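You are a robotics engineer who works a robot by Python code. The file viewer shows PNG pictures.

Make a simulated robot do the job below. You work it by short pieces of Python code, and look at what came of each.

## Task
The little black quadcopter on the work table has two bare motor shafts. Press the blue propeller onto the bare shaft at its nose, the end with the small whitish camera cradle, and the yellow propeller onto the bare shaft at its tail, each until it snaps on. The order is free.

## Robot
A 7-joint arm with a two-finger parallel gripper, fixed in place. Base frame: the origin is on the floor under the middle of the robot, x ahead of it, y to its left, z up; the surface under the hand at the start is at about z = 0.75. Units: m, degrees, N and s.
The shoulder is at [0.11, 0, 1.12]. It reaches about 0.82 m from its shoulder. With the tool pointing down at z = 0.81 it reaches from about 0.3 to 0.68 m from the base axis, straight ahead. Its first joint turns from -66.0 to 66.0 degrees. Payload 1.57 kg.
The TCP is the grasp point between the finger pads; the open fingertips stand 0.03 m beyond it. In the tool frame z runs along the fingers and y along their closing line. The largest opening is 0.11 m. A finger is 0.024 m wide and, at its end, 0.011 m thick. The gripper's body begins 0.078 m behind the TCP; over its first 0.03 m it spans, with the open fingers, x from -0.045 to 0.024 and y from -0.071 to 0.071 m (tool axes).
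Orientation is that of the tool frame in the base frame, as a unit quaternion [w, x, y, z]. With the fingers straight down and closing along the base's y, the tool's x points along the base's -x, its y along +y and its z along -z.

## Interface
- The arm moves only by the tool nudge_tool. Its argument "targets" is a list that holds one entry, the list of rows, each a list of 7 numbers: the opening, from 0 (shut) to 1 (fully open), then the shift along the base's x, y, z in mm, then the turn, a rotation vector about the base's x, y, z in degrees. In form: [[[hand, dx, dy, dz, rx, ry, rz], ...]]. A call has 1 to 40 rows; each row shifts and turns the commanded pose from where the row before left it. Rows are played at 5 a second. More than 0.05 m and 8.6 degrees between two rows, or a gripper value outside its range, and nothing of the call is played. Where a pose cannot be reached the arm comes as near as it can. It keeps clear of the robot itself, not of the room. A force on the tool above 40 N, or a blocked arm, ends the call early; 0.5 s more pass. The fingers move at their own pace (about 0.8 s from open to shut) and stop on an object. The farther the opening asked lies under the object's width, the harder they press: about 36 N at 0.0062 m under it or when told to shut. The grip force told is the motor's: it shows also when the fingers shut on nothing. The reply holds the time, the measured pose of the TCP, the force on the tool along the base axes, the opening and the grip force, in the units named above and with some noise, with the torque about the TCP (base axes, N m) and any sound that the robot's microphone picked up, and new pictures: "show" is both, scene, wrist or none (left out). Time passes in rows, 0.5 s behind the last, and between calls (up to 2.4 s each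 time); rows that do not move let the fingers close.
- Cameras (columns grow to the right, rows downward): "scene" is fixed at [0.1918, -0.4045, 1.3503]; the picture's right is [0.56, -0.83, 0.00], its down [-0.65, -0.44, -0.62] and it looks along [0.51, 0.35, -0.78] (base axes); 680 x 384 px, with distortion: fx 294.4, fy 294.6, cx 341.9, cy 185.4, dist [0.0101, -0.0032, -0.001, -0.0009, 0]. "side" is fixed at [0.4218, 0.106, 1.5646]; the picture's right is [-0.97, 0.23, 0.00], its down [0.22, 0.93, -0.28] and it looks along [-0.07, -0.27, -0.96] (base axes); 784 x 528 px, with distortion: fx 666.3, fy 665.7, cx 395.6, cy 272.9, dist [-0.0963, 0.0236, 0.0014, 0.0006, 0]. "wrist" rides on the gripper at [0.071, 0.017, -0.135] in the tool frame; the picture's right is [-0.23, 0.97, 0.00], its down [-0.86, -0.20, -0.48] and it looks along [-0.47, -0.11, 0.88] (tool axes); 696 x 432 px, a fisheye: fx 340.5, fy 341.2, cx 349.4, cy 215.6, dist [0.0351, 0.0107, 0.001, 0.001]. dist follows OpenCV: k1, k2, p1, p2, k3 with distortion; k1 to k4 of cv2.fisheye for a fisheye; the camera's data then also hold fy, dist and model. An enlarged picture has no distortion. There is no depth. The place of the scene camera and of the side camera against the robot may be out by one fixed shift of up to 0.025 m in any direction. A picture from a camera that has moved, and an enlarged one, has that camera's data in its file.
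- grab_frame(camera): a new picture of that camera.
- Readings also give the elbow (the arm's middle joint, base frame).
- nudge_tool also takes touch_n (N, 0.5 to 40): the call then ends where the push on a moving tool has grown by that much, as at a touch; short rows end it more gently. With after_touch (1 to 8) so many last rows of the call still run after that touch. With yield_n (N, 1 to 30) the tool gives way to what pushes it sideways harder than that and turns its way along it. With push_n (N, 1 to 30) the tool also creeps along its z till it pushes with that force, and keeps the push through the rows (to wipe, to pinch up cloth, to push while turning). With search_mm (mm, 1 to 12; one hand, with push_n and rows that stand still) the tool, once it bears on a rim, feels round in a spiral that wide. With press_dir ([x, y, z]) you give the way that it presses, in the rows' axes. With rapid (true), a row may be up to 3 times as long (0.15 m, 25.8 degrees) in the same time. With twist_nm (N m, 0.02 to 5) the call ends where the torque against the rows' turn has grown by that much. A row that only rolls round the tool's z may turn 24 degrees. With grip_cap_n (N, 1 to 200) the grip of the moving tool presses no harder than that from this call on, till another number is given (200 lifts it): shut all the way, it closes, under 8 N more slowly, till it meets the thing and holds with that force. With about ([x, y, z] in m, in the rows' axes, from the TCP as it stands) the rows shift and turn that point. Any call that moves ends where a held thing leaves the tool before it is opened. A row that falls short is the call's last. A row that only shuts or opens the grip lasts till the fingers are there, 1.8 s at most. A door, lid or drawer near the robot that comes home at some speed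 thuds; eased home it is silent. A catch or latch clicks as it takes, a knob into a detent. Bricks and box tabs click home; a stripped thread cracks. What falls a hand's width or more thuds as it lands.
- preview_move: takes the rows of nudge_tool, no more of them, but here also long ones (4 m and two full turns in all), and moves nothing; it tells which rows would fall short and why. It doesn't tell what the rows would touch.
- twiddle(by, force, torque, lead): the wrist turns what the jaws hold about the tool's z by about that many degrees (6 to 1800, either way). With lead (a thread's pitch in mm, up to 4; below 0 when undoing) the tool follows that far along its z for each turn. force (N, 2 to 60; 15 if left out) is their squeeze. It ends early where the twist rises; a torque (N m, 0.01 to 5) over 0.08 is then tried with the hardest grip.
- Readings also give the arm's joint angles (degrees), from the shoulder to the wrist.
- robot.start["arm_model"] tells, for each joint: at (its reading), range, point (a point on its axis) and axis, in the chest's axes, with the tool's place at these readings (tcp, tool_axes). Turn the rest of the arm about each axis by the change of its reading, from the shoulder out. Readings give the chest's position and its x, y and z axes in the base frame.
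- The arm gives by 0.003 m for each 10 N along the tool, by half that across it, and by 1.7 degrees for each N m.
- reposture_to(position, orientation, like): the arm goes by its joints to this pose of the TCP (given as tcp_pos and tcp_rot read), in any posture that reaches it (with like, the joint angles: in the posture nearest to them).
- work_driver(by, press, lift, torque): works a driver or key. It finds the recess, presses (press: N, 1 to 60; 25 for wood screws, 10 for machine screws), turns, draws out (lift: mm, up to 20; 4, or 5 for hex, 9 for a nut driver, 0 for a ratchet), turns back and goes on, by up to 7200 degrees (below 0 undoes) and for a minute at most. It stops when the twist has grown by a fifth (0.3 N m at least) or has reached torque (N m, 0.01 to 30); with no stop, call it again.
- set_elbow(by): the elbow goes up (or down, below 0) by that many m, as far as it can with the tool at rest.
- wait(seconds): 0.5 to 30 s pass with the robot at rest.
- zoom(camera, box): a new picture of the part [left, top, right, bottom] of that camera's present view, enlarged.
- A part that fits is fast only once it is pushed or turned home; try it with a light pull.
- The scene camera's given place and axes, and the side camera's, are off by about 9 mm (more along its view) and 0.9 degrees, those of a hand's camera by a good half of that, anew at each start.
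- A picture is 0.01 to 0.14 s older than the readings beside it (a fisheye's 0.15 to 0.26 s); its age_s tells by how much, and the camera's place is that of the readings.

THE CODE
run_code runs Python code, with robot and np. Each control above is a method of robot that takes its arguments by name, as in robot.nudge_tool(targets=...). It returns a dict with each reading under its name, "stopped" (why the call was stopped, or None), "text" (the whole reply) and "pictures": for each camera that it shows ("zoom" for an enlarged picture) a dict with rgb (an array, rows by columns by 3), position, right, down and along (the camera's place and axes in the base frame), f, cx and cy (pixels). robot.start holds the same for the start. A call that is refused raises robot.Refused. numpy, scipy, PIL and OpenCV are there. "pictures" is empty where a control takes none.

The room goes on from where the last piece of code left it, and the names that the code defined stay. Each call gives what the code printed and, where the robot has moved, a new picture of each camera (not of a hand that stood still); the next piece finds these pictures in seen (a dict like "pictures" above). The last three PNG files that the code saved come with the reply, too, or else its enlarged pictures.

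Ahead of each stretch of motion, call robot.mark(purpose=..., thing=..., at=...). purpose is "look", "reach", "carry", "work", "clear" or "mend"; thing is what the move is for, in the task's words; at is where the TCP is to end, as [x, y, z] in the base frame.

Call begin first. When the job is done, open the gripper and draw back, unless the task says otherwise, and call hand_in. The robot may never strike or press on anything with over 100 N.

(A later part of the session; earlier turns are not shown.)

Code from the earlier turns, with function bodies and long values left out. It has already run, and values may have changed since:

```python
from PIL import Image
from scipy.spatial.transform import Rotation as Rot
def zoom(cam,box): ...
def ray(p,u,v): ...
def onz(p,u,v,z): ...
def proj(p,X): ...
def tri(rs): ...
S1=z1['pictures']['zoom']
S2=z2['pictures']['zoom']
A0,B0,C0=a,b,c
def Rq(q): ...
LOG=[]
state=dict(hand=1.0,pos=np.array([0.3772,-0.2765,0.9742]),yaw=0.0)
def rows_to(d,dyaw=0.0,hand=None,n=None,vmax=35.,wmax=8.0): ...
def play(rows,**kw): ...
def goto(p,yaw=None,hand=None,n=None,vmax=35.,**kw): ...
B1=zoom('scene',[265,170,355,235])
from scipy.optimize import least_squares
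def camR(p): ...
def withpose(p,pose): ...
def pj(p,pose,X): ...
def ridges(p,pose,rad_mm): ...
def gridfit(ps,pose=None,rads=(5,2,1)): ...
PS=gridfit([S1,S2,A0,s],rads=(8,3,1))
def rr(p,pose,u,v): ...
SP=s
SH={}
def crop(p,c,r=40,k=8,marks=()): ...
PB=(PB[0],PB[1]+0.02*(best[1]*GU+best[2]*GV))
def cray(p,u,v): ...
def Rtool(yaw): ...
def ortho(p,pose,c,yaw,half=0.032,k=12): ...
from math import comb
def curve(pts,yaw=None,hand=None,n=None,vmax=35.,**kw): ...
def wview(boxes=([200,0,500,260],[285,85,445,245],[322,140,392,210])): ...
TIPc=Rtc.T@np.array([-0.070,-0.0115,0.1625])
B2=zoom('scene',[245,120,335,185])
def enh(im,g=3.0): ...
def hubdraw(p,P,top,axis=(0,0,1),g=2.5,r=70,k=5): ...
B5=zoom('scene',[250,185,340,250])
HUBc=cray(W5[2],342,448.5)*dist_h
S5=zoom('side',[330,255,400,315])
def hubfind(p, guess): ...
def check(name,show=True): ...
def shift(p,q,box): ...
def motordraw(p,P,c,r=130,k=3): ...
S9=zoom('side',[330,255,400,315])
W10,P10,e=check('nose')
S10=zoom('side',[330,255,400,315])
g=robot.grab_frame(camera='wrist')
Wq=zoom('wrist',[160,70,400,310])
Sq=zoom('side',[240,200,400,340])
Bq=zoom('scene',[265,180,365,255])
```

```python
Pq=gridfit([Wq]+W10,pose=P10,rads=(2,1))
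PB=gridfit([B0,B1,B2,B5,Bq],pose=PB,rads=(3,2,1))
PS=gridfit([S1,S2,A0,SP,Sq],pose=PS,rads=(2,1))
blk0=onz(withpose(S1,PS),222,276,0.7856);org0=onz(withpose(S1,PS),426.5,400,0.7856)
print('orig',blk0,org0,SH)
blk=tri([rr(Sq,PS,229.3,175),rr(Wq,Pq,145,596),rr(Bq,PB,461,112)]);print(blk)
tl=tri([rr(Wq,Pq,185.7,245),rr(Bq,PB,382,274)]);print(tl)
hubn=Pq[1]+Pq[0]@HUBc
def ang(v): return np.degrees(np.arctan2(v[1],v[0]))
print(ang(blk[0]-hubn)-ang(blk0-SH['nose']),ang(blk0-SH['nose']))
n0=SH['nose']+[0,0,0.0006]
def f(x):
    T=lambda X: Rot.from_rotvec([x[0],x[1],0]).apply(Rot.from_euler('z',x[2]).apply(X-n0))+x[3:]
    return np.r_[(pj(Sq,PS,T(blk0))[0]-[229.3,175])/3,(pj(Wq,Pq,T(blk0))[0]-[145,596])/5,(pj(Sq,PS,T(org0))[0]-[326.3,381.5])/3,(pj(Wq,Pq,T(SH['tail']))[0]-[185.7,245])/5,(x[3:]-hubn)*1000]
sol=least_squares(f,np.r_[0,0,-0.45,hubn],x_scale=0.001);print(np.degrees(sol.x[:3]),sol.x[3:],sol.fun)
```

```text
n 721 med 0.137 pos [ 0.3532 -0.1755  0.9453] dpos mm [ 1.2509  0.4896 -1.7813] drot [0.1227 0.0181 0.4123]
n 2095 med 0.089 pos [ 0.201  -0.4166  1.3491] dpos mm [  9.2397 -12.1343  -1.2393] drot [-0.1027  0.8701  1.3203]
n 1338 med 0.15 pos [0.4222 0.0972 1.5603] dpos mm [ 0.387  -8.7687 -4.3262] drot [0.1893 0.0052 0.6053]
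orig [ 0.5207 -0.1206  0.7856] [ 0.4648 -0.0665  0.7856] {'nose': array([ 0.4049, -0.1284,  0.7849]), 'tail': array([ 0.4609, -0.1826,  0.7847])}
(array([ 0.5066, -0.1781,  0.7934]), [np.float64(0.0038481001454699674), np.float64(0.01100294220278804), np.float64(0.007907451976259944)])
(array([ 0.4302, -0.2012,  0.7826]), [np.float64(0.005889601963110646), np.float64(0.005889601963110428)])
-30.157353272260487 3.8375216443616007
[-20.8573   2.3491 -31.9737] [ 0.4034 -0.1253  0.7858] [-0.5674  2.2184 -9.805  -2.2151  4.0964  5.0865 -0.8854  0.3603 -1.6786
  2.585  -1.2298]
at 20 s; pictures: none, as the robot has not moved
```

```python
print('ages',Wq['age_s'],Sq['age_s'],Bq['age_s'])
a0b=ang(blk0-SH['nose']);a0t=ang(SH['tail']-SH['nose']);a0o=ang(org0-SH['nose'])
print(np.linalg.norm(blk0-SH['nose']),np.linalg.norm(SH['tail']-SH['nose']),np.linalg.norm(org0-SH['nose']))
for z in (0.785,0.787,0.789):
  for nm,p,P,uv,a0,dz in (('wrist blk',Wq,Pq,(145,596),a0b,0),('wrist tail',Wq,Pq,(185.7,245),a0t,-0.0007),('side blk',Sq,PS,(229.3,175),a0b,0),('side org',Sq,PS,(326.3,381.5),a0o,0),('scene blk',Bq,PB,(461,112),a0b,0),('scene tail',Bq,PB,(382,274),a0t,-0.0007)):
    X=onz(withpose(p,P),*uv,z+dz)-hubn; print(z,nm,round(ang(X)-a0,2),round(np.linalg.norm(X[:2]),4))
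w=LOG[-1]['pictures']['wrist'];print(w['age_s'],seen['wrist']['age_s'],seen['side']['age_s'],seen['scene']['age_s'],[l_['time'] for l_ in LOG])
Sq2=zoom('side',[240,200,400,340]);print(Sq2['age_s'])
Image.fromarray(np.hstack([LOG[-2]['pictures']['wrist']['rgb'][60:330,160:420],w['rgb'][60:330,160:420],seen['wrist']['rgb'][60:330,160:420],g['pictures']['wrist']['rgb'][60:330,160:420]])).save('c.png')
Image.fromarray(np.hstack([Sq['rgb'],Sq2['rgb']])).save('d.png')
```

```text
ages 0.176 0.053 0.027
0.1160766037402027 0.07794175400167201 0.086177548434738
0.785 wrist blk -22.71 0.1205
0.785 wrist tail -22.89 0.0785
0.785 side blk -33.2 0.1169
0.785 side org -33.69 0.0858
0.785 scene blk -31.94 0.1173
0.785 scene tail -32.43 0.0782
0.787 wrist blk -23.09 0.1185
0.787 wrist tail -23.5 0.0778
0.787 side blk -32.94 0.1163
0.787 side org -33.32 0.0857
0.787 scene blk -32.55 0.1167
0.787 scene tail -33.11 0.0787
0.789 wrist blk -23.47 0.1166
0.789 wrist tail -24.11 0.0771
0.789 side blk -32.68 0.1158
0.789 side org -32.95 0.0857
0.789 scene blk -33.16 0.1162
0.789 scene tail -33.79 0.0793
0.171 0.176 0.053 0.027 [2.2, 4.8, 8.3, 9.0, 9.3, 12.1, 13.3, 15.4, 16.1, 19.2, 20.0]
0.053
at 20 s; pictures: c.png, d.png
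```

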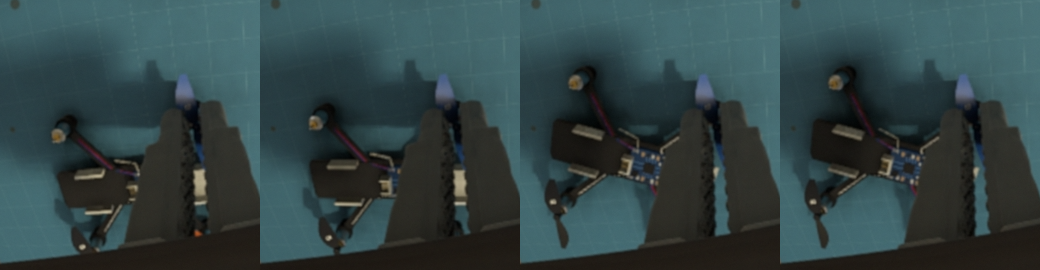

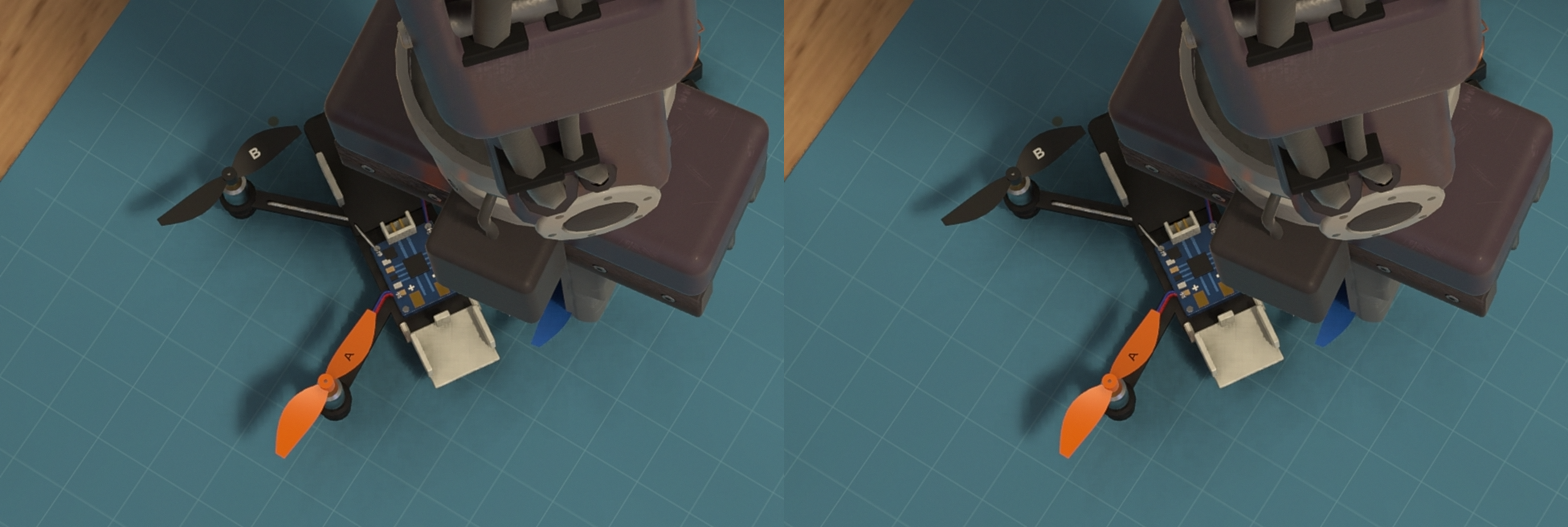

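```python
robot.mark(purpose='mend',thing='quadcopter',at=[0.4088,-0.1297,0.8088])
r=play([[0,0,0,-1.7,0,0,0]])
W11,P11,e=check('nose')
Wq=zoom('wrist',[160,40,420,300]);Sq=zoom('side',[240,180,420,340]);Bq=zoom('scene',[260,185,370,275])
Image.fromarray(Wq['rgb']).save('d.png');Image.fromarray(np.vstack([Sq['rgb'][:,:680],Bq['rgb']])).save('e.png')
```

```text
time: 20.7
tcp_pos: [0.4086, -0.1288, 0.8099]
tcp_rot: [0.001, -0.44, 0.898, -0.001]
contact_force: [-0.2, 0.4, -0.1]
ft_torque: [0.02, -0.01, 0.0]
width: 0.0071
gripper_force: 27.9
joint angles: [14.9, 54.8, -0.9, 127.2, -17.6, -2.2, -50.0]
elbow: [0.3917, -0.0744, 1.2917]
joints allow a turn about the tool's z of: [310.0, -180.0]
chest position: [0.1096, -0.0002, 1.1204]
chest axes: [[1.0, 0.0, 0.0], [0.0, 1.0, 0.0], [0.0, 0.0, 1.0]]
stopped None cmd {'hand': 0, 'pos': array([ 0.4088, -0.1297,  0.8088]), 'yaw': np.float64(52.0)}
cam [ 0.3527 -0.175   0.9461] [-0.63    0.7765 -0.0021] [0.6812 0.554  0.4786] [ 0.3728  0.3001 -0.878 ]
n 466 med 0.158 pos [ 0.353  -0.1755  0.9447] dpos mm [ 0.339  -0.4929 -1.4404] drot [ 0.1994 -0.0028  0.4621]
hub px [341.7 448.2] 0.95 hub [ 0.4051 -0.1278  0.7864] to go mm [-0.1788 -0.5381  3.5024]
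at 21 s; pictures: scene, wrist, side, c.png, d.png, e.png
```

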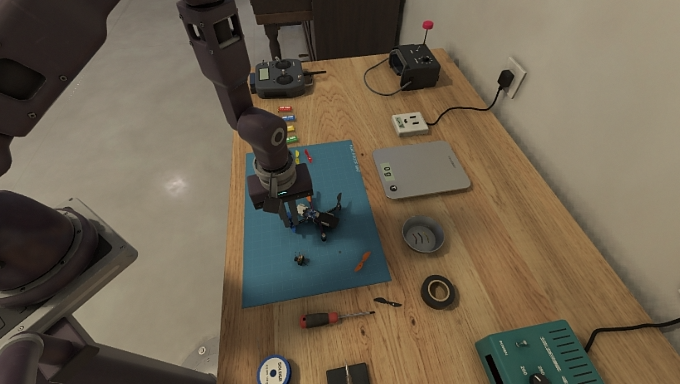

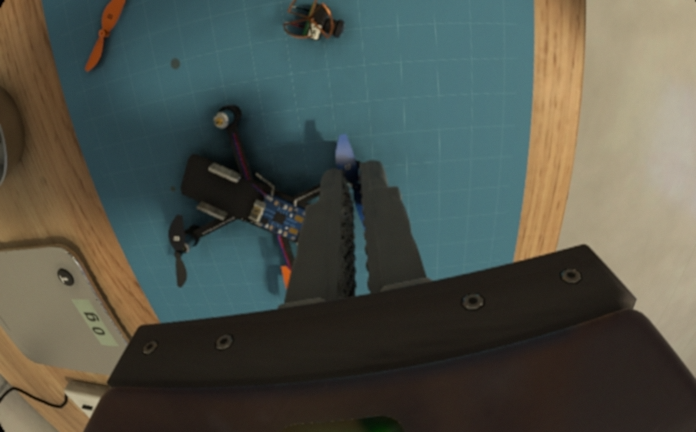

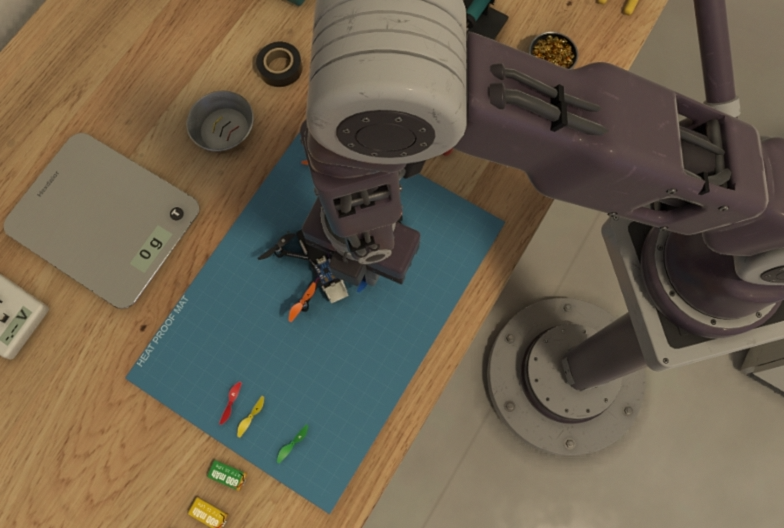

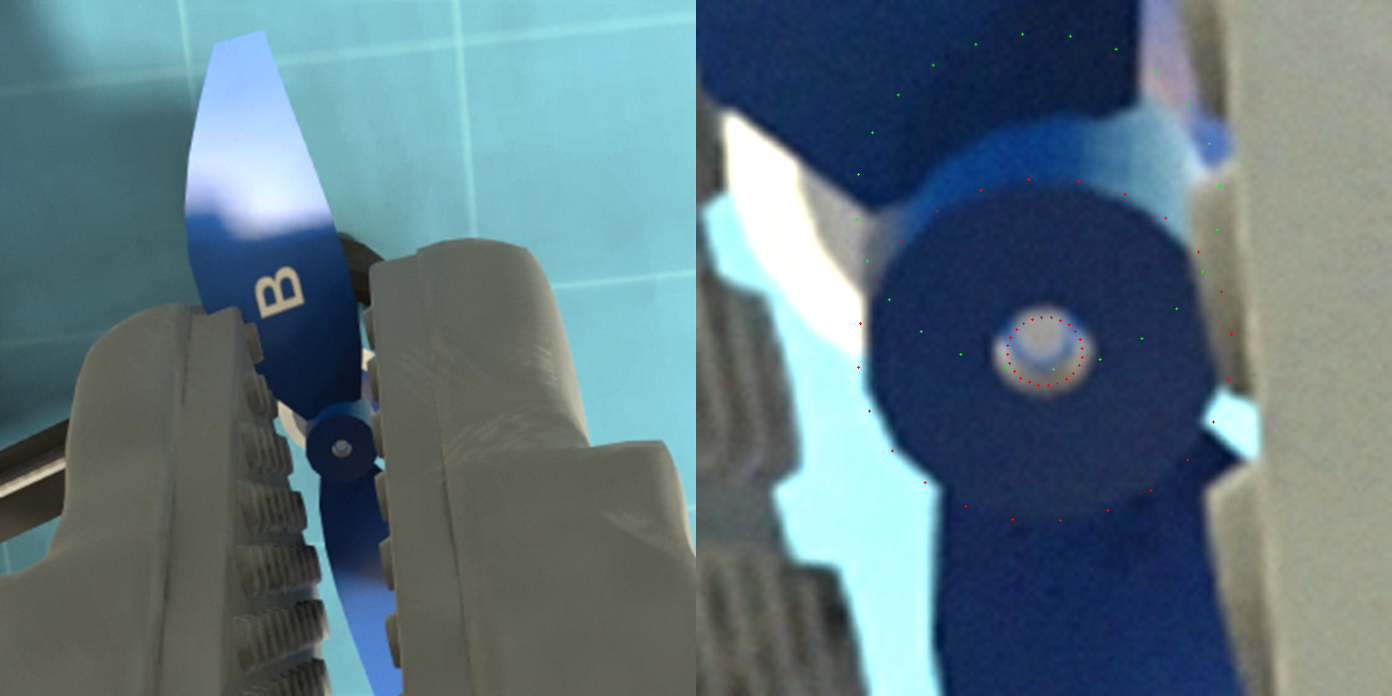

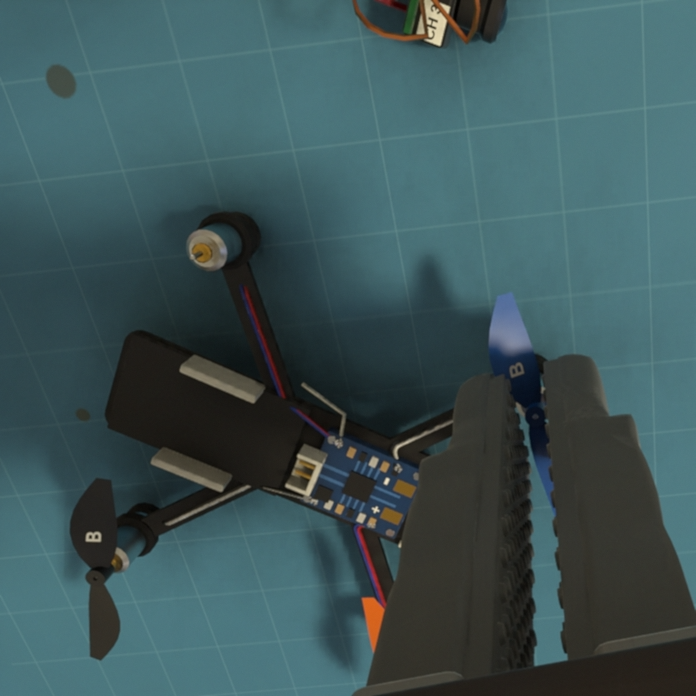

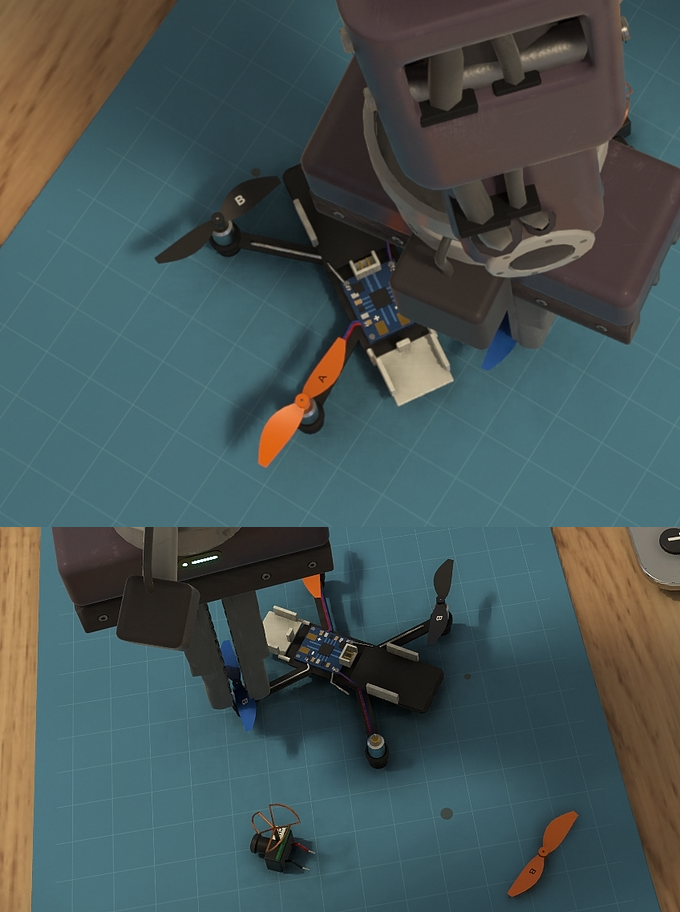

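```python
Pq=gridfit([Wq]+W11,pose=P11,rads=(2,1));hubn=Pq[1]+Pq[0]@HUBc
print(tri([rr(Sq,PS,218,217.5),rr(Wq,Pq,94,577.5),rr(Bq,PB,441,598-527)]),tri([rr(Wq,Pq,192,257.5),rr(Bq,PB,375,735-527)]))
tail0=SH['tail'].copy()
def quadfit(obs,hubn,th0):
    def f(x):
        T=lambda X: Rot.from_rotvec([x[0],x[1],0]).apply(Rot.from_euler('z',x[2]).apply(X-n0))+x[3:]
        return np.r_[np.concatenate([(pj(p,P,T(X))[0]-uv)/p['f']*np.linalg.norm(P[1]-X)*1000*w for p,P,X,uv,w in obs]),(x[3:]-hubn)*1000]
    s=least_squares(f,np.r_[0,0,np.radians(th0),hubn],x_scale=0.001);print('tilt x,y, turn',np.degrees(s.x[:3]),s.x[3:],s.fun);return s.x
x=quadfit([(Sq,PS,blk0,(218,217.5),1),(Wq,Pq,blk0,(94,577.5),1),(Sq,PS,org0,(302.5,400.5),1),(Wq,Pq,tail0,(192,257.5),1),(Bq,PB,tail0,(375,208),0.5),(Bq,PB,blk0,(441,71),0.5)],hubn,-33)
ims=[]
for p,uv in ((Sq,(218,217.5)),(Wq,(94,577.5)),(Sq,(302.5,400.5)),(Wq,(192,257.5)),(Bq,(375,208)),(Bq,(441,71)),(S1,(222,276)),(S1,(426.5,400))): ims.append(enh(crop(p,uv,14,10,[uv]),1.5))
Image.fromarray(np.vstack([np.hstack(ims[:4]),np.hstack(ims[4:])])).save('c.png')
```

```text
n 732 med 0.133 pos [ 0.3531 -0.1754  0.9447] dpos mm [ 0.3876 -0.4188 -1.405 ] drot [0.1781 0.0116 0.4699]
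(array([ 0.5065, -0.1845,  0.7892]), [np.float64(0.0004109759469529151), np.float64(0.00015049160754892907), np.float64(0.000474374719960554)]) (array([ 0.4232, -0.2041,  0.7841]), [np.float64(0.00013697390924006025), np.float64(0.00013697390923999217)])
tilt x,y, turn [  0.064   -1.5743 -32.9259] [ 0.4049 -0.1279  0.7863] [-0.2117 -0.0745  0.2518  0.1274 -0.374  -0.0829 -0.0719 -0.2269 -0.361
 -0.2863 -0.2703  0.2107 -0.1647 -0.1517 -0.0649]
at 21 s; pictures: c.png
```

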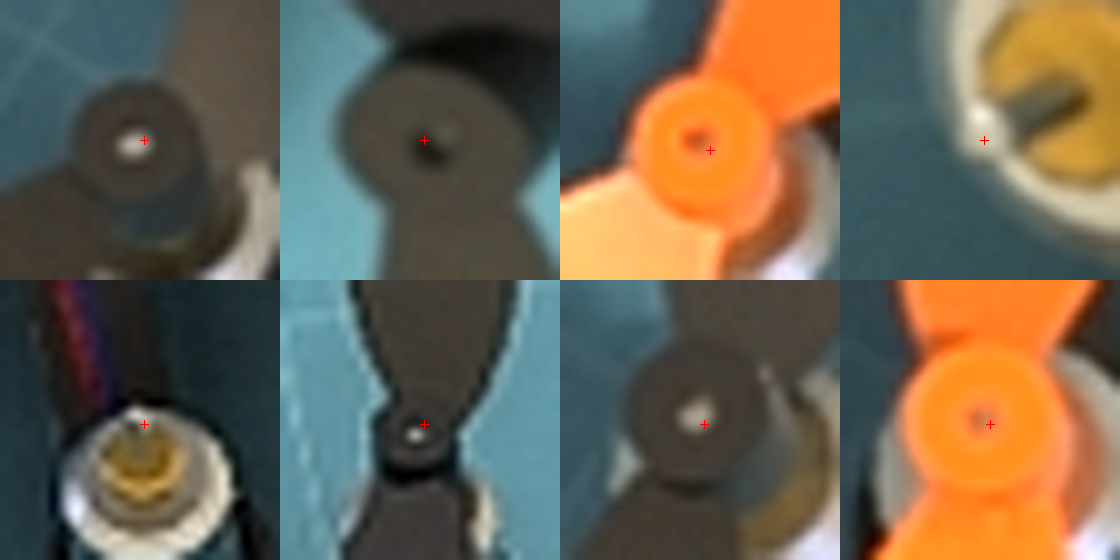

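```python
robot.mark(purpose='mend',thing='quadcopter',at=[0.4096,-0.1277,0.8105])
TILT=np.array([-4.5,1.7])
rows=[[0,0,0,0.5,TILT[0]/2,TILT[1]/2,0],[0,0,0,1.0,TILT[0]/2,TILT[1]/2,0]]+[[0,0,0,0,0,0,0]]*3
r=play(rows,about=[0,0,-0.026])
def quadlook():
    global Wq,Sq,Bq,Pq,hubn
    W,P=wview()
    Wq=zoom('wrist',[160,60,420,320]);Sq=zoom('side',[240,210,400,370]);Bq=zoom('scene',[260,175,360,255])
    Pq=gridfit([Wq]+W,pose=P,rads=(2,1));hubn=Pq[1]+Pq[0]@HUBc;print('hub',hubn,hubfind(W[2],None))
quadlook()
```

```text
time: 21.8
tcp_pos: [0.4093, -0.1276, 0.8109]
tcp_rot: [-0.03, -0.44, 0.897, -0.029]
contact_force: [-0.3, -0.3, 0.0]
mean force: [-0.12, 0.01, -0.29]
ft_torque: [0.02, 0.04, -0.01]
width: 0.0071
gripper_force: 27.9
joint angles: [6.7, 55.7, -6.4, 127.1, -14.8, -2.0, -47.7]
elbow: [0.4021, -0.0349, 1.2874]
joints allow a turn about the tool's z of: [310.0, -180.0]
chest position: [0.1096, -0.0002, 1.1204]
chest axes: [[1.0, 0.0, 0.0], [0.0, 1.0, 0.0], [0.0, 0.0, 1.0]]
stopped None cmd {'hand': 0, 'pos': array([ 0.4088, -0.1297,  0.8103]), 'yaw': np.float64(52.0)}
cam [ 0.3564 -0.1637  0.9521] [-0.6306  0.7748 -0.0441] [0.6939 0.5884 0.4152] [ 0.3476  0.2313 -0.9087]
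n 472 med 0.154 pos [ 0.3568 -0.1628  0.9498] dpos mm [ 0.3568  0.9199 -2.3009] drot [ 0.0787 -0.1161  0.3939]
n 755 med 0.134 pos [ 0.3568 -0.1628  0.9498] dpos mm [ 0.4007  0.9317 -2.2782] drot [ 0.0744 -0.1019  0.397 ]
hub [ 0.4047 -0.1279  0.787 ] (array([341.7, 448.2]), 0.9501426219940186)
at 22 s; pictures: scene, wrist, side, 096_zoom.png, 097_zoom.png, 098_zoom.png
```

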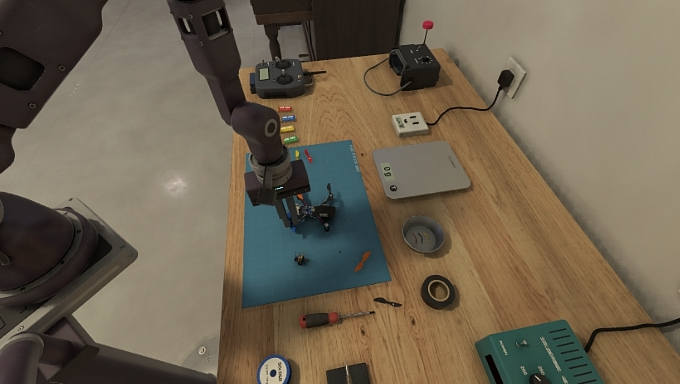

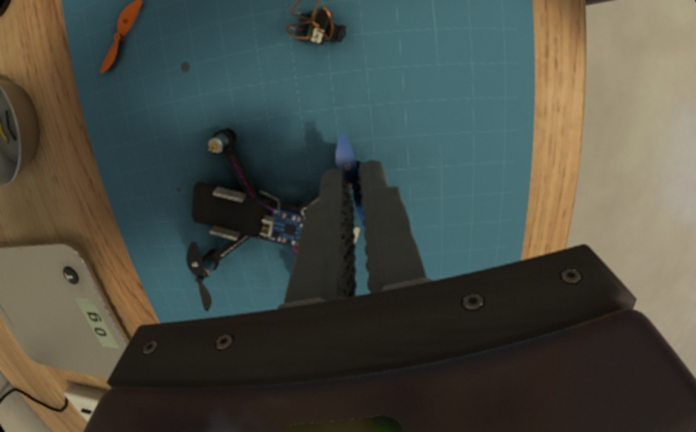

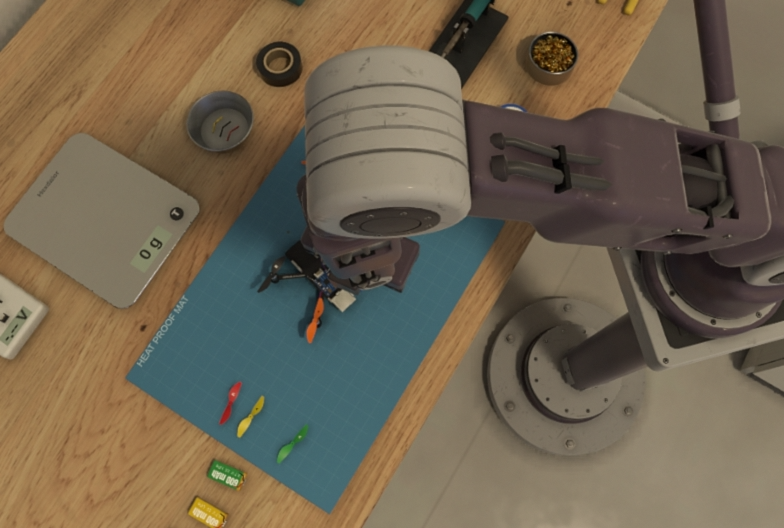

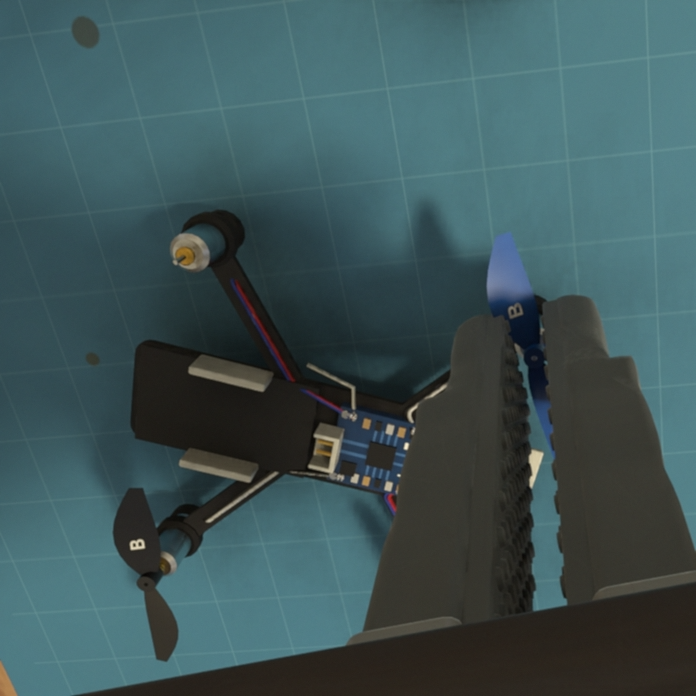

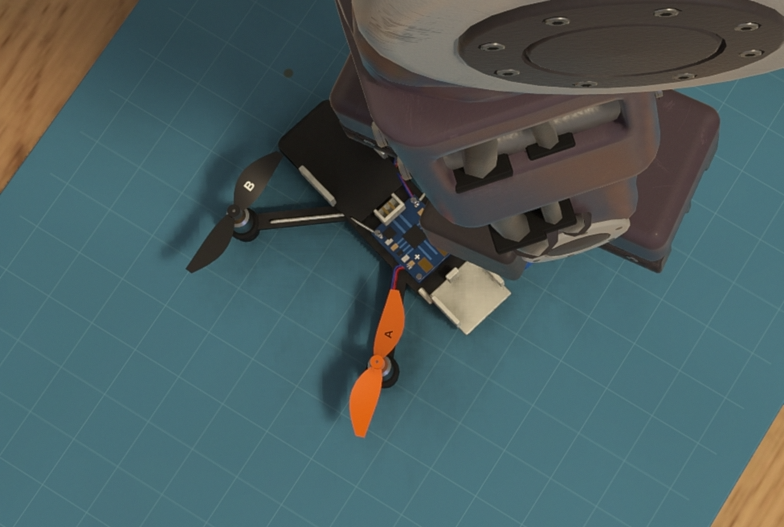

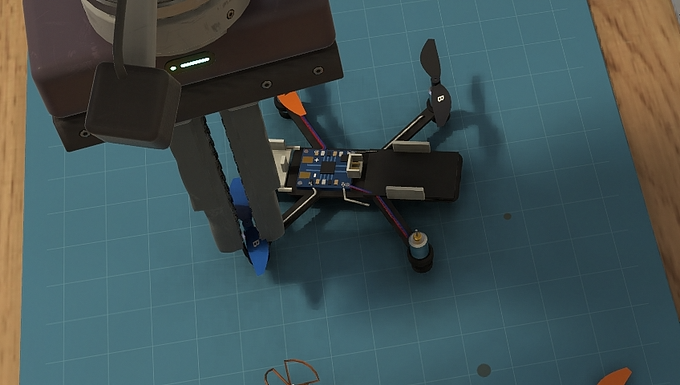

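```python
x=quadfit([(Sq,PS,blk0,(235,212),1),(Sq,PS,org0,(377,362),1),(Bq,PB,tail0,(416,230.5),1),(Bq,PB,blk0,(435,81),1)],hubn,-13)
r=robot.wait(seconds=0.5);print(r['text'])
quadlook()
```

```text
tilt x,y, turn [ -3.2588   0.4808 -14.8763] [ 0.4046 -0.1281  0.787 ] [-0.1957 -0.0118 -0.0544  0.2067 -0.1408  0.0672  0.0195  0.0154 -0.1553
 -0.1997  0.0361]
time: 22.3
tcp_pos: [0.4093, -0.1277, 0.811]
tcp_rot: [-0.03, -0.44, 0.897, -0.029]
contact_force: [0.5, 0.0, -0.6]
mean force: [-0.41, -0.1, -0.36]
ft_torque: [0.03, 0.0, 0.01]
width: 0.0071
gripper_force: 28.2
joint angles: [6.7, 55.7, -6.4, 127.0, -14.8, -1.9, -47.7]
elbow: [0.4021, -0.0349, 1.2874]
chest position: [0.1096, -0.0002, 1.1204]
chest axes: [[1.0, 0.0, 0.0], [0.0, 1.0, 0.0], [0.0, 0.0, 1.0]]
n 492 med 0.151 pos [ 0.3567 -0.1627  0.9498] dpos mm [ 0.2376  1.1036 -2.3502] drot [ 0.0472 -0.1176  0.3825]
n 789 med 0.13 pos [ 0.3568 -0.1627  0.9499] dpos mm [ 0.2863  1.1133 -2.3301] drot [ 0.0442 -0.1017  0.3834]
hub [ 0.4047 -0.1279  0.787 ] (array([341.7, 448.2]), 0.9474310874938965)
at 22 s; pictures: scene, wrist, side, 104_zoom.png, 105_zoom.png, 106_zoom.png
```

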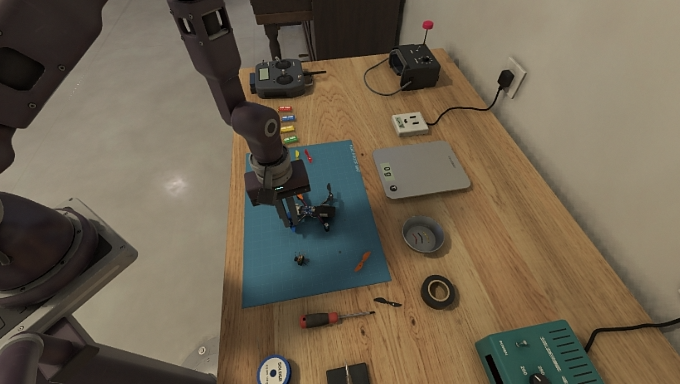

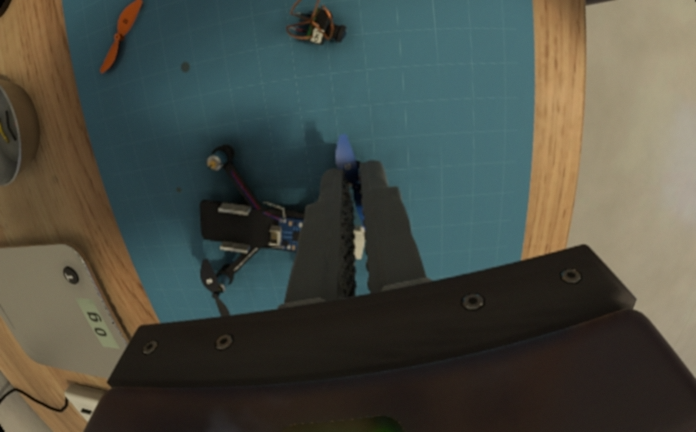

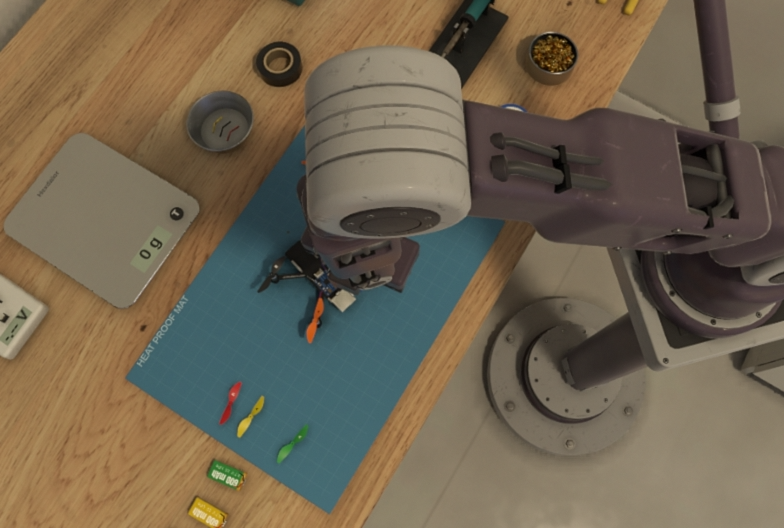

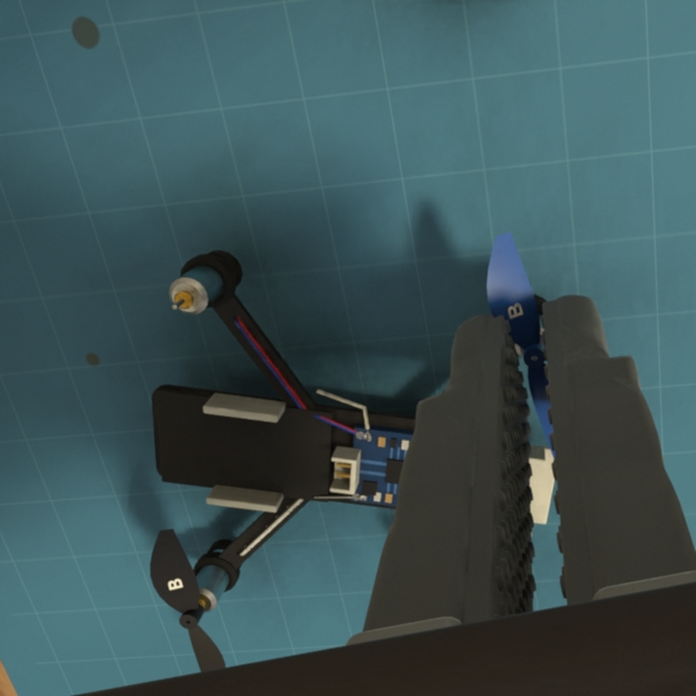

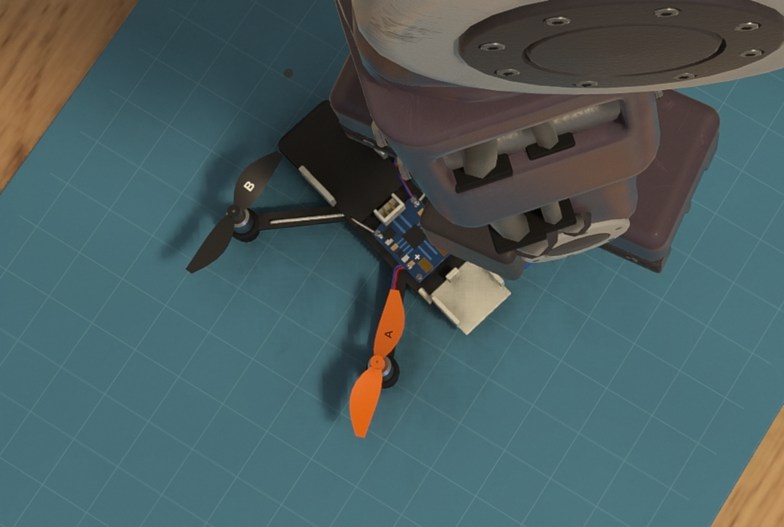

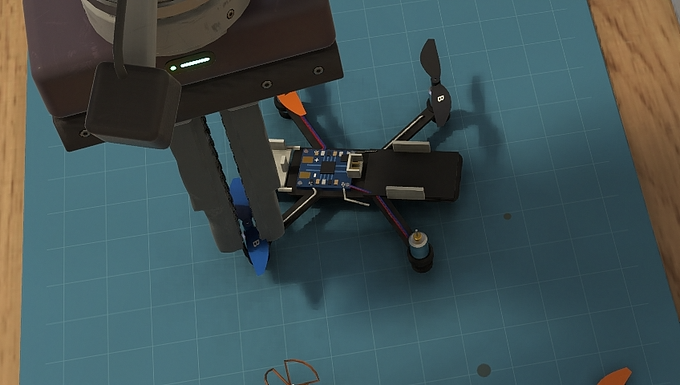

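```python
r=play([[0,0,0,1.1,0,0,0]]+[[0,0,0,0,0,0,0]]*3)
quadlook()
```

```text
time: 23.2
tcp_pos: [0.4099, -0.1279, 0.812]
tcp_rot: [-0.03, -0.44, 0.897, -0.029]
contact_force: [-0.6, -0.6, -0.8]
mean force: [0.02, -0.35, -0.15]
ft_torque: [-0.03, 0.0, 0.01]
width: 0.0071
gripper_force: 28.0
joint angles: [6.8, 55.5, -6.3, 127.1, -14.8, -1.8, -47.7]
elbow: [0.3971, -0.0374, 1.2917]
joints allow a turn about the tool's z of: [310.0, -180.0]
chest position: [0.1096, -0.0002, 1.1204]
chest axes: [[1.0, 0.0, 0.0], [0.0, 1.0, 0.0], [0.0, 0.0, 1.0]]
stopped None cmd {'hand': 0, 'pos': array([ 0.4088, -0.1297,  0.8114]), 'yaw': np.float64(52.0)}
cam [ 0.3566 -0.1628  0.9513] [-0.6299  0.7754 -0.0443] [0.6943 0.5878 0.4154] [ 0.3481  0.2309 -0.9086]
n 507 med 0.158 pos [ 0.3567 -0.1627  0.9508] dpos mm [ 0.0791  0.1067 -0.5287] drot [ 0.0536 -0.0953  0.4259]
n 814 med 0.132 pos [ 0.3567 -0.1627  0.9508] dpos mm [ 0.1249  0.103  -0.4994] drot [ 0.0531 -0.0802  0.4287]
hub [ 0.4046 -0.1279  0.788 ] (array([341.7, 448.2]), 0.944208025932312)
at 23 s; pictures: scene, wrist, side, 112_zoom.png, 113_zoom.png, 114_zoom.png
```

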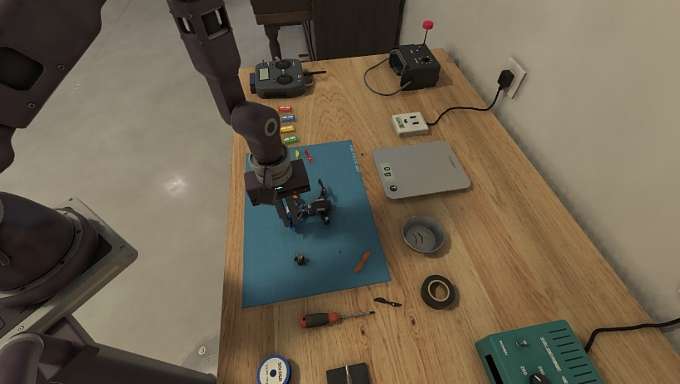

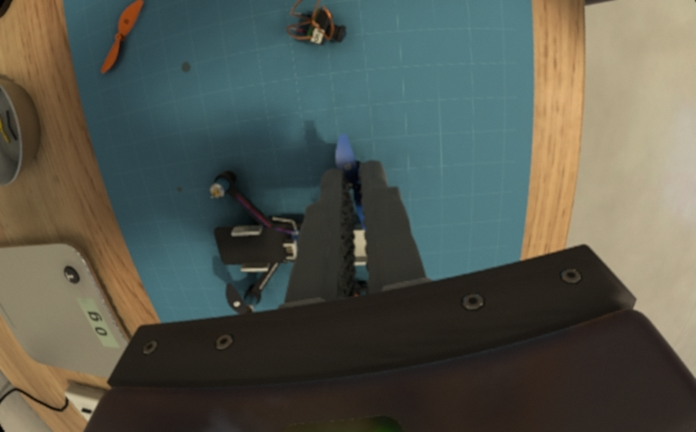

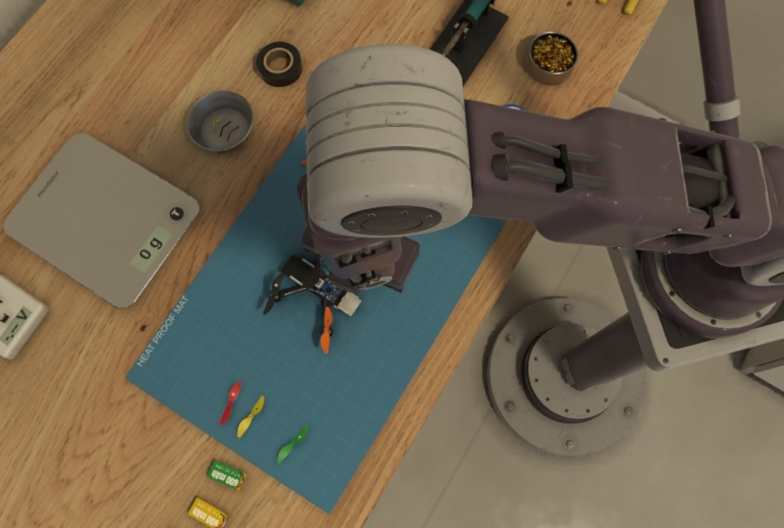

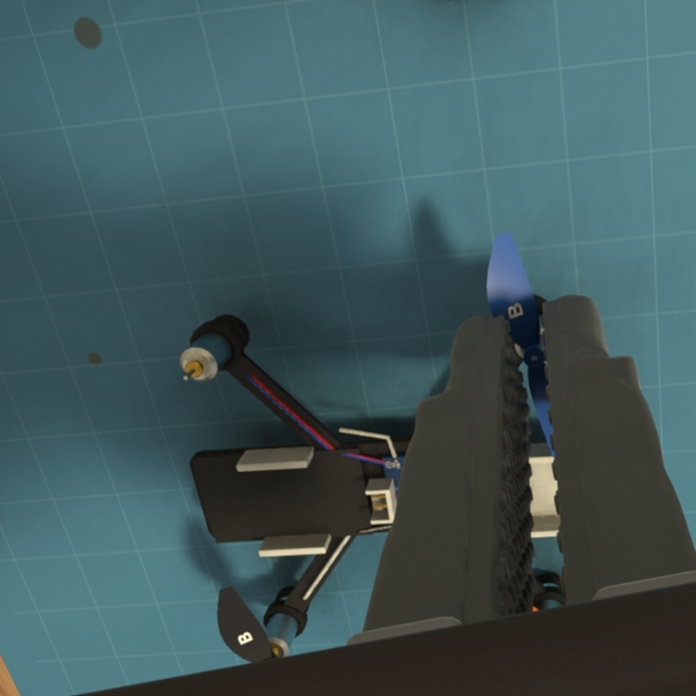

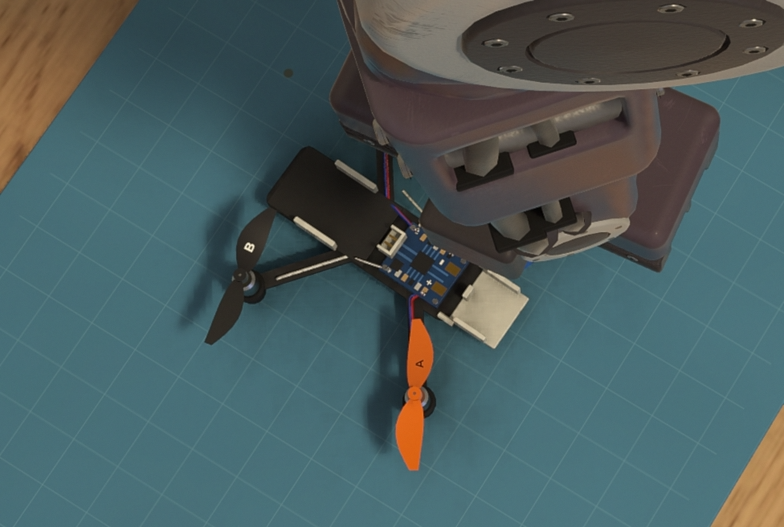

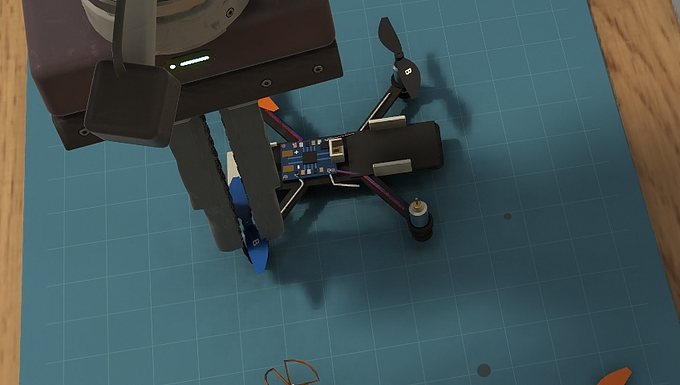

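```python
rows=[[0,0,0,-1.4,1.0,-0.1,0],[0,0,0,-0.9,1.05,-0.1,0],[0,0,0,-0.8,1.05,-0.1,0]]
r=play(rows,about=[0,0,-0.058])
TILT=TILT+[3.1,-0.3]
robot.mark(purpose='clear',thing='blue propeller',at=[0.409,-0.131,0.85])
r=play([[0.135,0,0,0,0,0,0]])
quadlook()
Image.fromarray(enh(zoom('wrist',[322,140,392,210])['rgb'],1.8)).save('c.png');Image.fromarray(Sq['rgb']).save('d.png')
```

```text
time: 24.1
tcp_pos: [0.4096, -0.1303, 0.8102]
tcp_rot: [-0.016, -0.439, 0.898, -0.006]
contact_force: [0.4, -0.3, 0.5]
ft_torque: [-0.01, 0.03, -0.01]
width: 0.0071
gripper_force: 27.5
joint angles: [12.7, 55.3, -2.4, 126.3, -17.0, -0.7, -49.2]
elbow: [0.3941, -0.0648, 1.2896]
joints allow a turn about the tool's z of: [310.0, -180.0]
chest position: [0.1096, -0.0002, 1.1204]
chest axes: [[1.0, 0.0, 0.0], [0.0, 1.0, 0.0], [0.0, 0.0, 1.0]]
stopped None cmd {'hand': 0, 'pos': array([ 0.4088, -0.1297,  0.8083]), 'yaw': np.float64(52.0)}
cam [ 0.3564 -0.1737  0.9467] [-0.6307  0.7761 -0.007 ] [0.6913 0.5659 0.4494] [ 0.3527  0.2786 -0.8933]
time: 24.8
tcp_pos: [0.4096, -0.1303, 0.8102]
tcp_rot: [-0.016, -0.44, 0.898, -0.007]
contact_force: [0.2, 0.1, 0.4]
mean force: [-0.58, -0.08, -0.21]
ft_torque: [-0.01, -0.02, 0.0]
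width: 0.0148
gripper_force: 0.0
joint angles: [12.7, 55.2, -2.3, 126.3, -17.0, -0.7, -49.2]
elbow: [0.3941, -0.0648, 1.2896]
joints allow a turn about the tool's z of: [310.0, -180.0]
chest position: [0.1096, -0.0002, 1.1204]
chest axes: [[1.0, 0.0, 0.0], [0.0, 1.0, 0.0], [0.0, 0.0, 1.0]]
stopped None cmd {'hand': 0.135, 'pos': array([ 0.4088, -0.1297,  0.8083]), 'yaw': np.float64(52.0)}
cam [ 0.3565 -0.1738  0.9466] [-0.631   0.7758 -0.0066] [0.6911 0.5659 0.4496] [ 0.3526  0.2791 -0.8932]
n 474 med 0.164 pos [ 0.3561 -0.1733  0.9457] dpos mm [-0.4325  0.4916 -0.8623] drot [ 0.1389 -0.0211  0.3291]
n 754 med 0.144 pos [ 0.3561 -0.1733  0.9458] dpos mm [-0.3999  0.5186 -0.8315] drot [ 0.1295 -0.0098  0.333 ]
hub [ 0.4046 -0.1297  0.7852] (array([339.7, 451.2]), 0.8878353238105774)
at 25 s; pictures: scene, wrist, side, c.png, d.png
```

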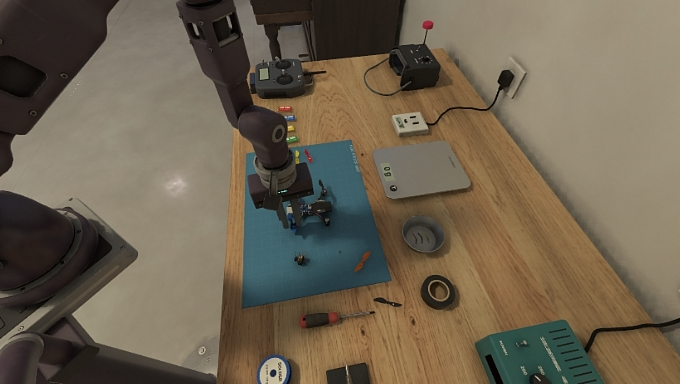

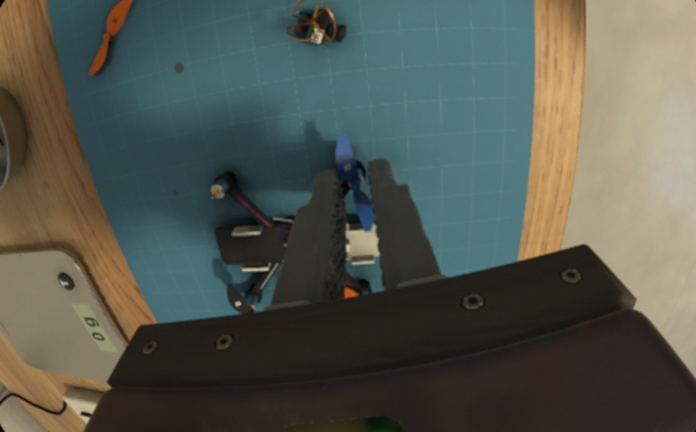

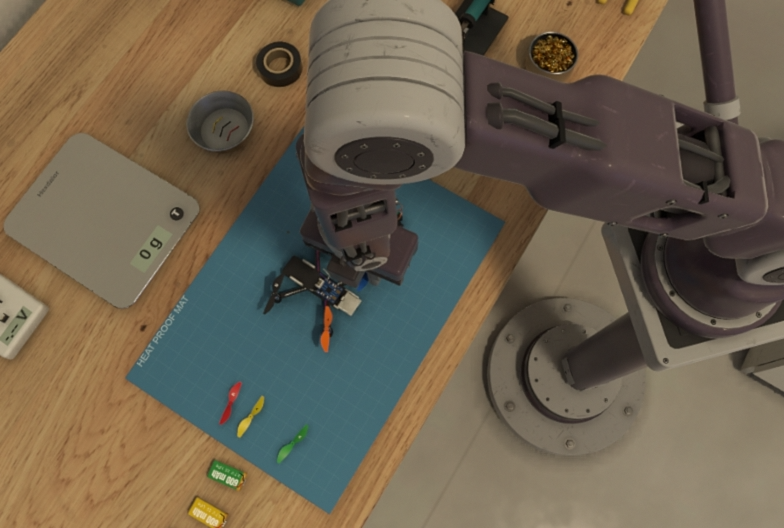

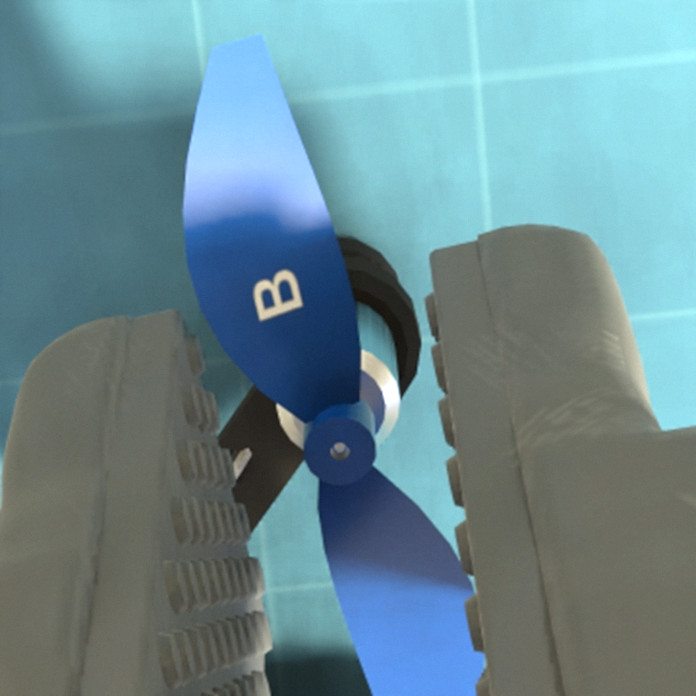

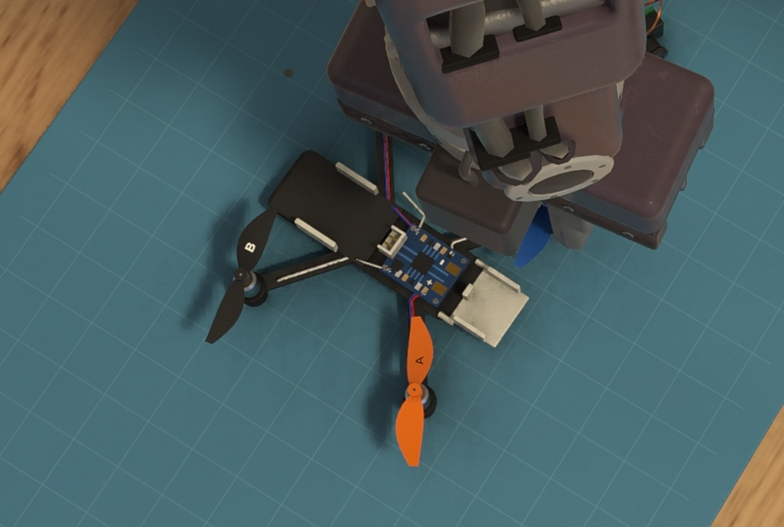

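```python
W12t=zoom('wrist',[190,150,260,220]);P12=gridfit([W12t,Wq],pose=Pq,rads=(1,))
state['pos']=np.array([0.4093,-0.1308,0.8082])
def curverows(pts,yaw=None,hand=None,n=None,vmax=35.,tilt=(0,0)):
    C=np.array([state['pos']]+[list(p) for p in pts],float); m=len(C)-1
    u=np.linspace(0,1,400); Bz=sum(comb(m,i)*(u**i*(1-u)**(m-i))[:,None]*C[i] for i in range(m+1))
    L=np.r_[0,np.cumsum(np.linalg.norm(np.diff(Bz,axis=0),axis=1))]
    dy=0 if yaw is None else yaw-state['yaw']; hand=state['hand'] if hand is None else hand
    if n is None: n=max(3,int(np.ceil(1.5*max(L[-1]*1000/vmax,abs(dy)/8))))
    t=np.linspace(0,1,n+1); s_=3*t**2-2*t**3
    P=np.c_[[np.interp(s_*L[-1],L,Bz[:,k]) for k in range(3)]].T
    return [[float(state['hand']+(hand-state['hand'])*t[i+1]),*map(float,(P[i+1]-P[i])*1000),*map(float,np.array([tilt[0],tilt[1],dy])*(s_[i+1]-s_[i]))] for i in range(n)]
rows=curverows([[0.4093,-0.1308,0.845],[0.4093,-0.1308,0.865],[0.5834,0.0032,0.86],[0.5834,0.0032,0.795]],yaw=47.2,tilt=-TILT)
print(np.cumsum(np.array(rows)[:,1:4],0).round(1))
robot.mark(purpose='reach',thing='yellow propeller',at=[0.5834,0.0032,0.783])
r=play(rows)
W13,P13=wview();print('tip G',P13[1]+P13[0]@TIPc)
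S13=zoom('side',[300,225,385,290]);B13=zoom('scene',[265,180,355,245])
```

```text
n 309 med 0.135 pos [ 0.3562 -0.1736  0.946 ] dpos mm [-0.29    0.1919 -0.5911] drot [0.2136 0.0415 0.3429]
[[  0.    0.    5.2]
 [  2.    1.5  19.3]
 [ 14.3  11.   33.8]
 [ 35.2  27.1  40.7]
 [ 59.7  45.9  42.7]
 [ 85.6  65.9  41.1]
 [111.4  85.7  36.5]
 [135.2 104.   28.8]
 [155.1 119.3  18.1]
 [168.5 129.7   4.7]
 [173.7 133.7  -8. ]
 [174.1 134.  -13.2]]
time: 27.6
tcp_pos: [0.5827, 0.0039, 0.7956]
tcp_rot: [-0.001, -0.401, 0.916, 0.0]
contact_force: [0.1, 0.2, 0.1]
ft_torque: [0.02, 0.0, 0.02]
width: 0.0148
gripper_force: 0.0
joint angles: [-1.5, 66.5, 7.8, 84.1, -14.2, 30.4, -30.3]
elbow: [0.4272, 0.0128, 1.2298]
joints allow a turn about the tool's z of: [250.0, -180.0]
chest position: [0.1096, -0.0002, 1.1204]
chest axes: [[1.0, 0.0, 0.0], [0.0, 1.0, 0.0], [0.0, 0.0, 1.0]]
stopped None cmd {'hand': 0.135, 'pos': array([0.5834, 0.0032, 0.795 ]), 'yaw': np.float64(47.2)}
cam [ 0.5232 -0.0367  0.9311] [-0.5618  0.8273  0.0004] [0.7263 0.493  0.4789] [ 0.3961  0.2693 -0.8779]
n 368 med 0.168 pos [ 0.5225 -0.0351  0.9311] dpos mm [-0.7022  1.6295  0.0071] drot [-0.2662  0.3294  0.4389]
tip G [0.5779 0.0077 0.7682]
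at 28 s; pictures: scene, wrist, side, 130_zoom.png, 131_zoom.png, 132_zoom.png
```

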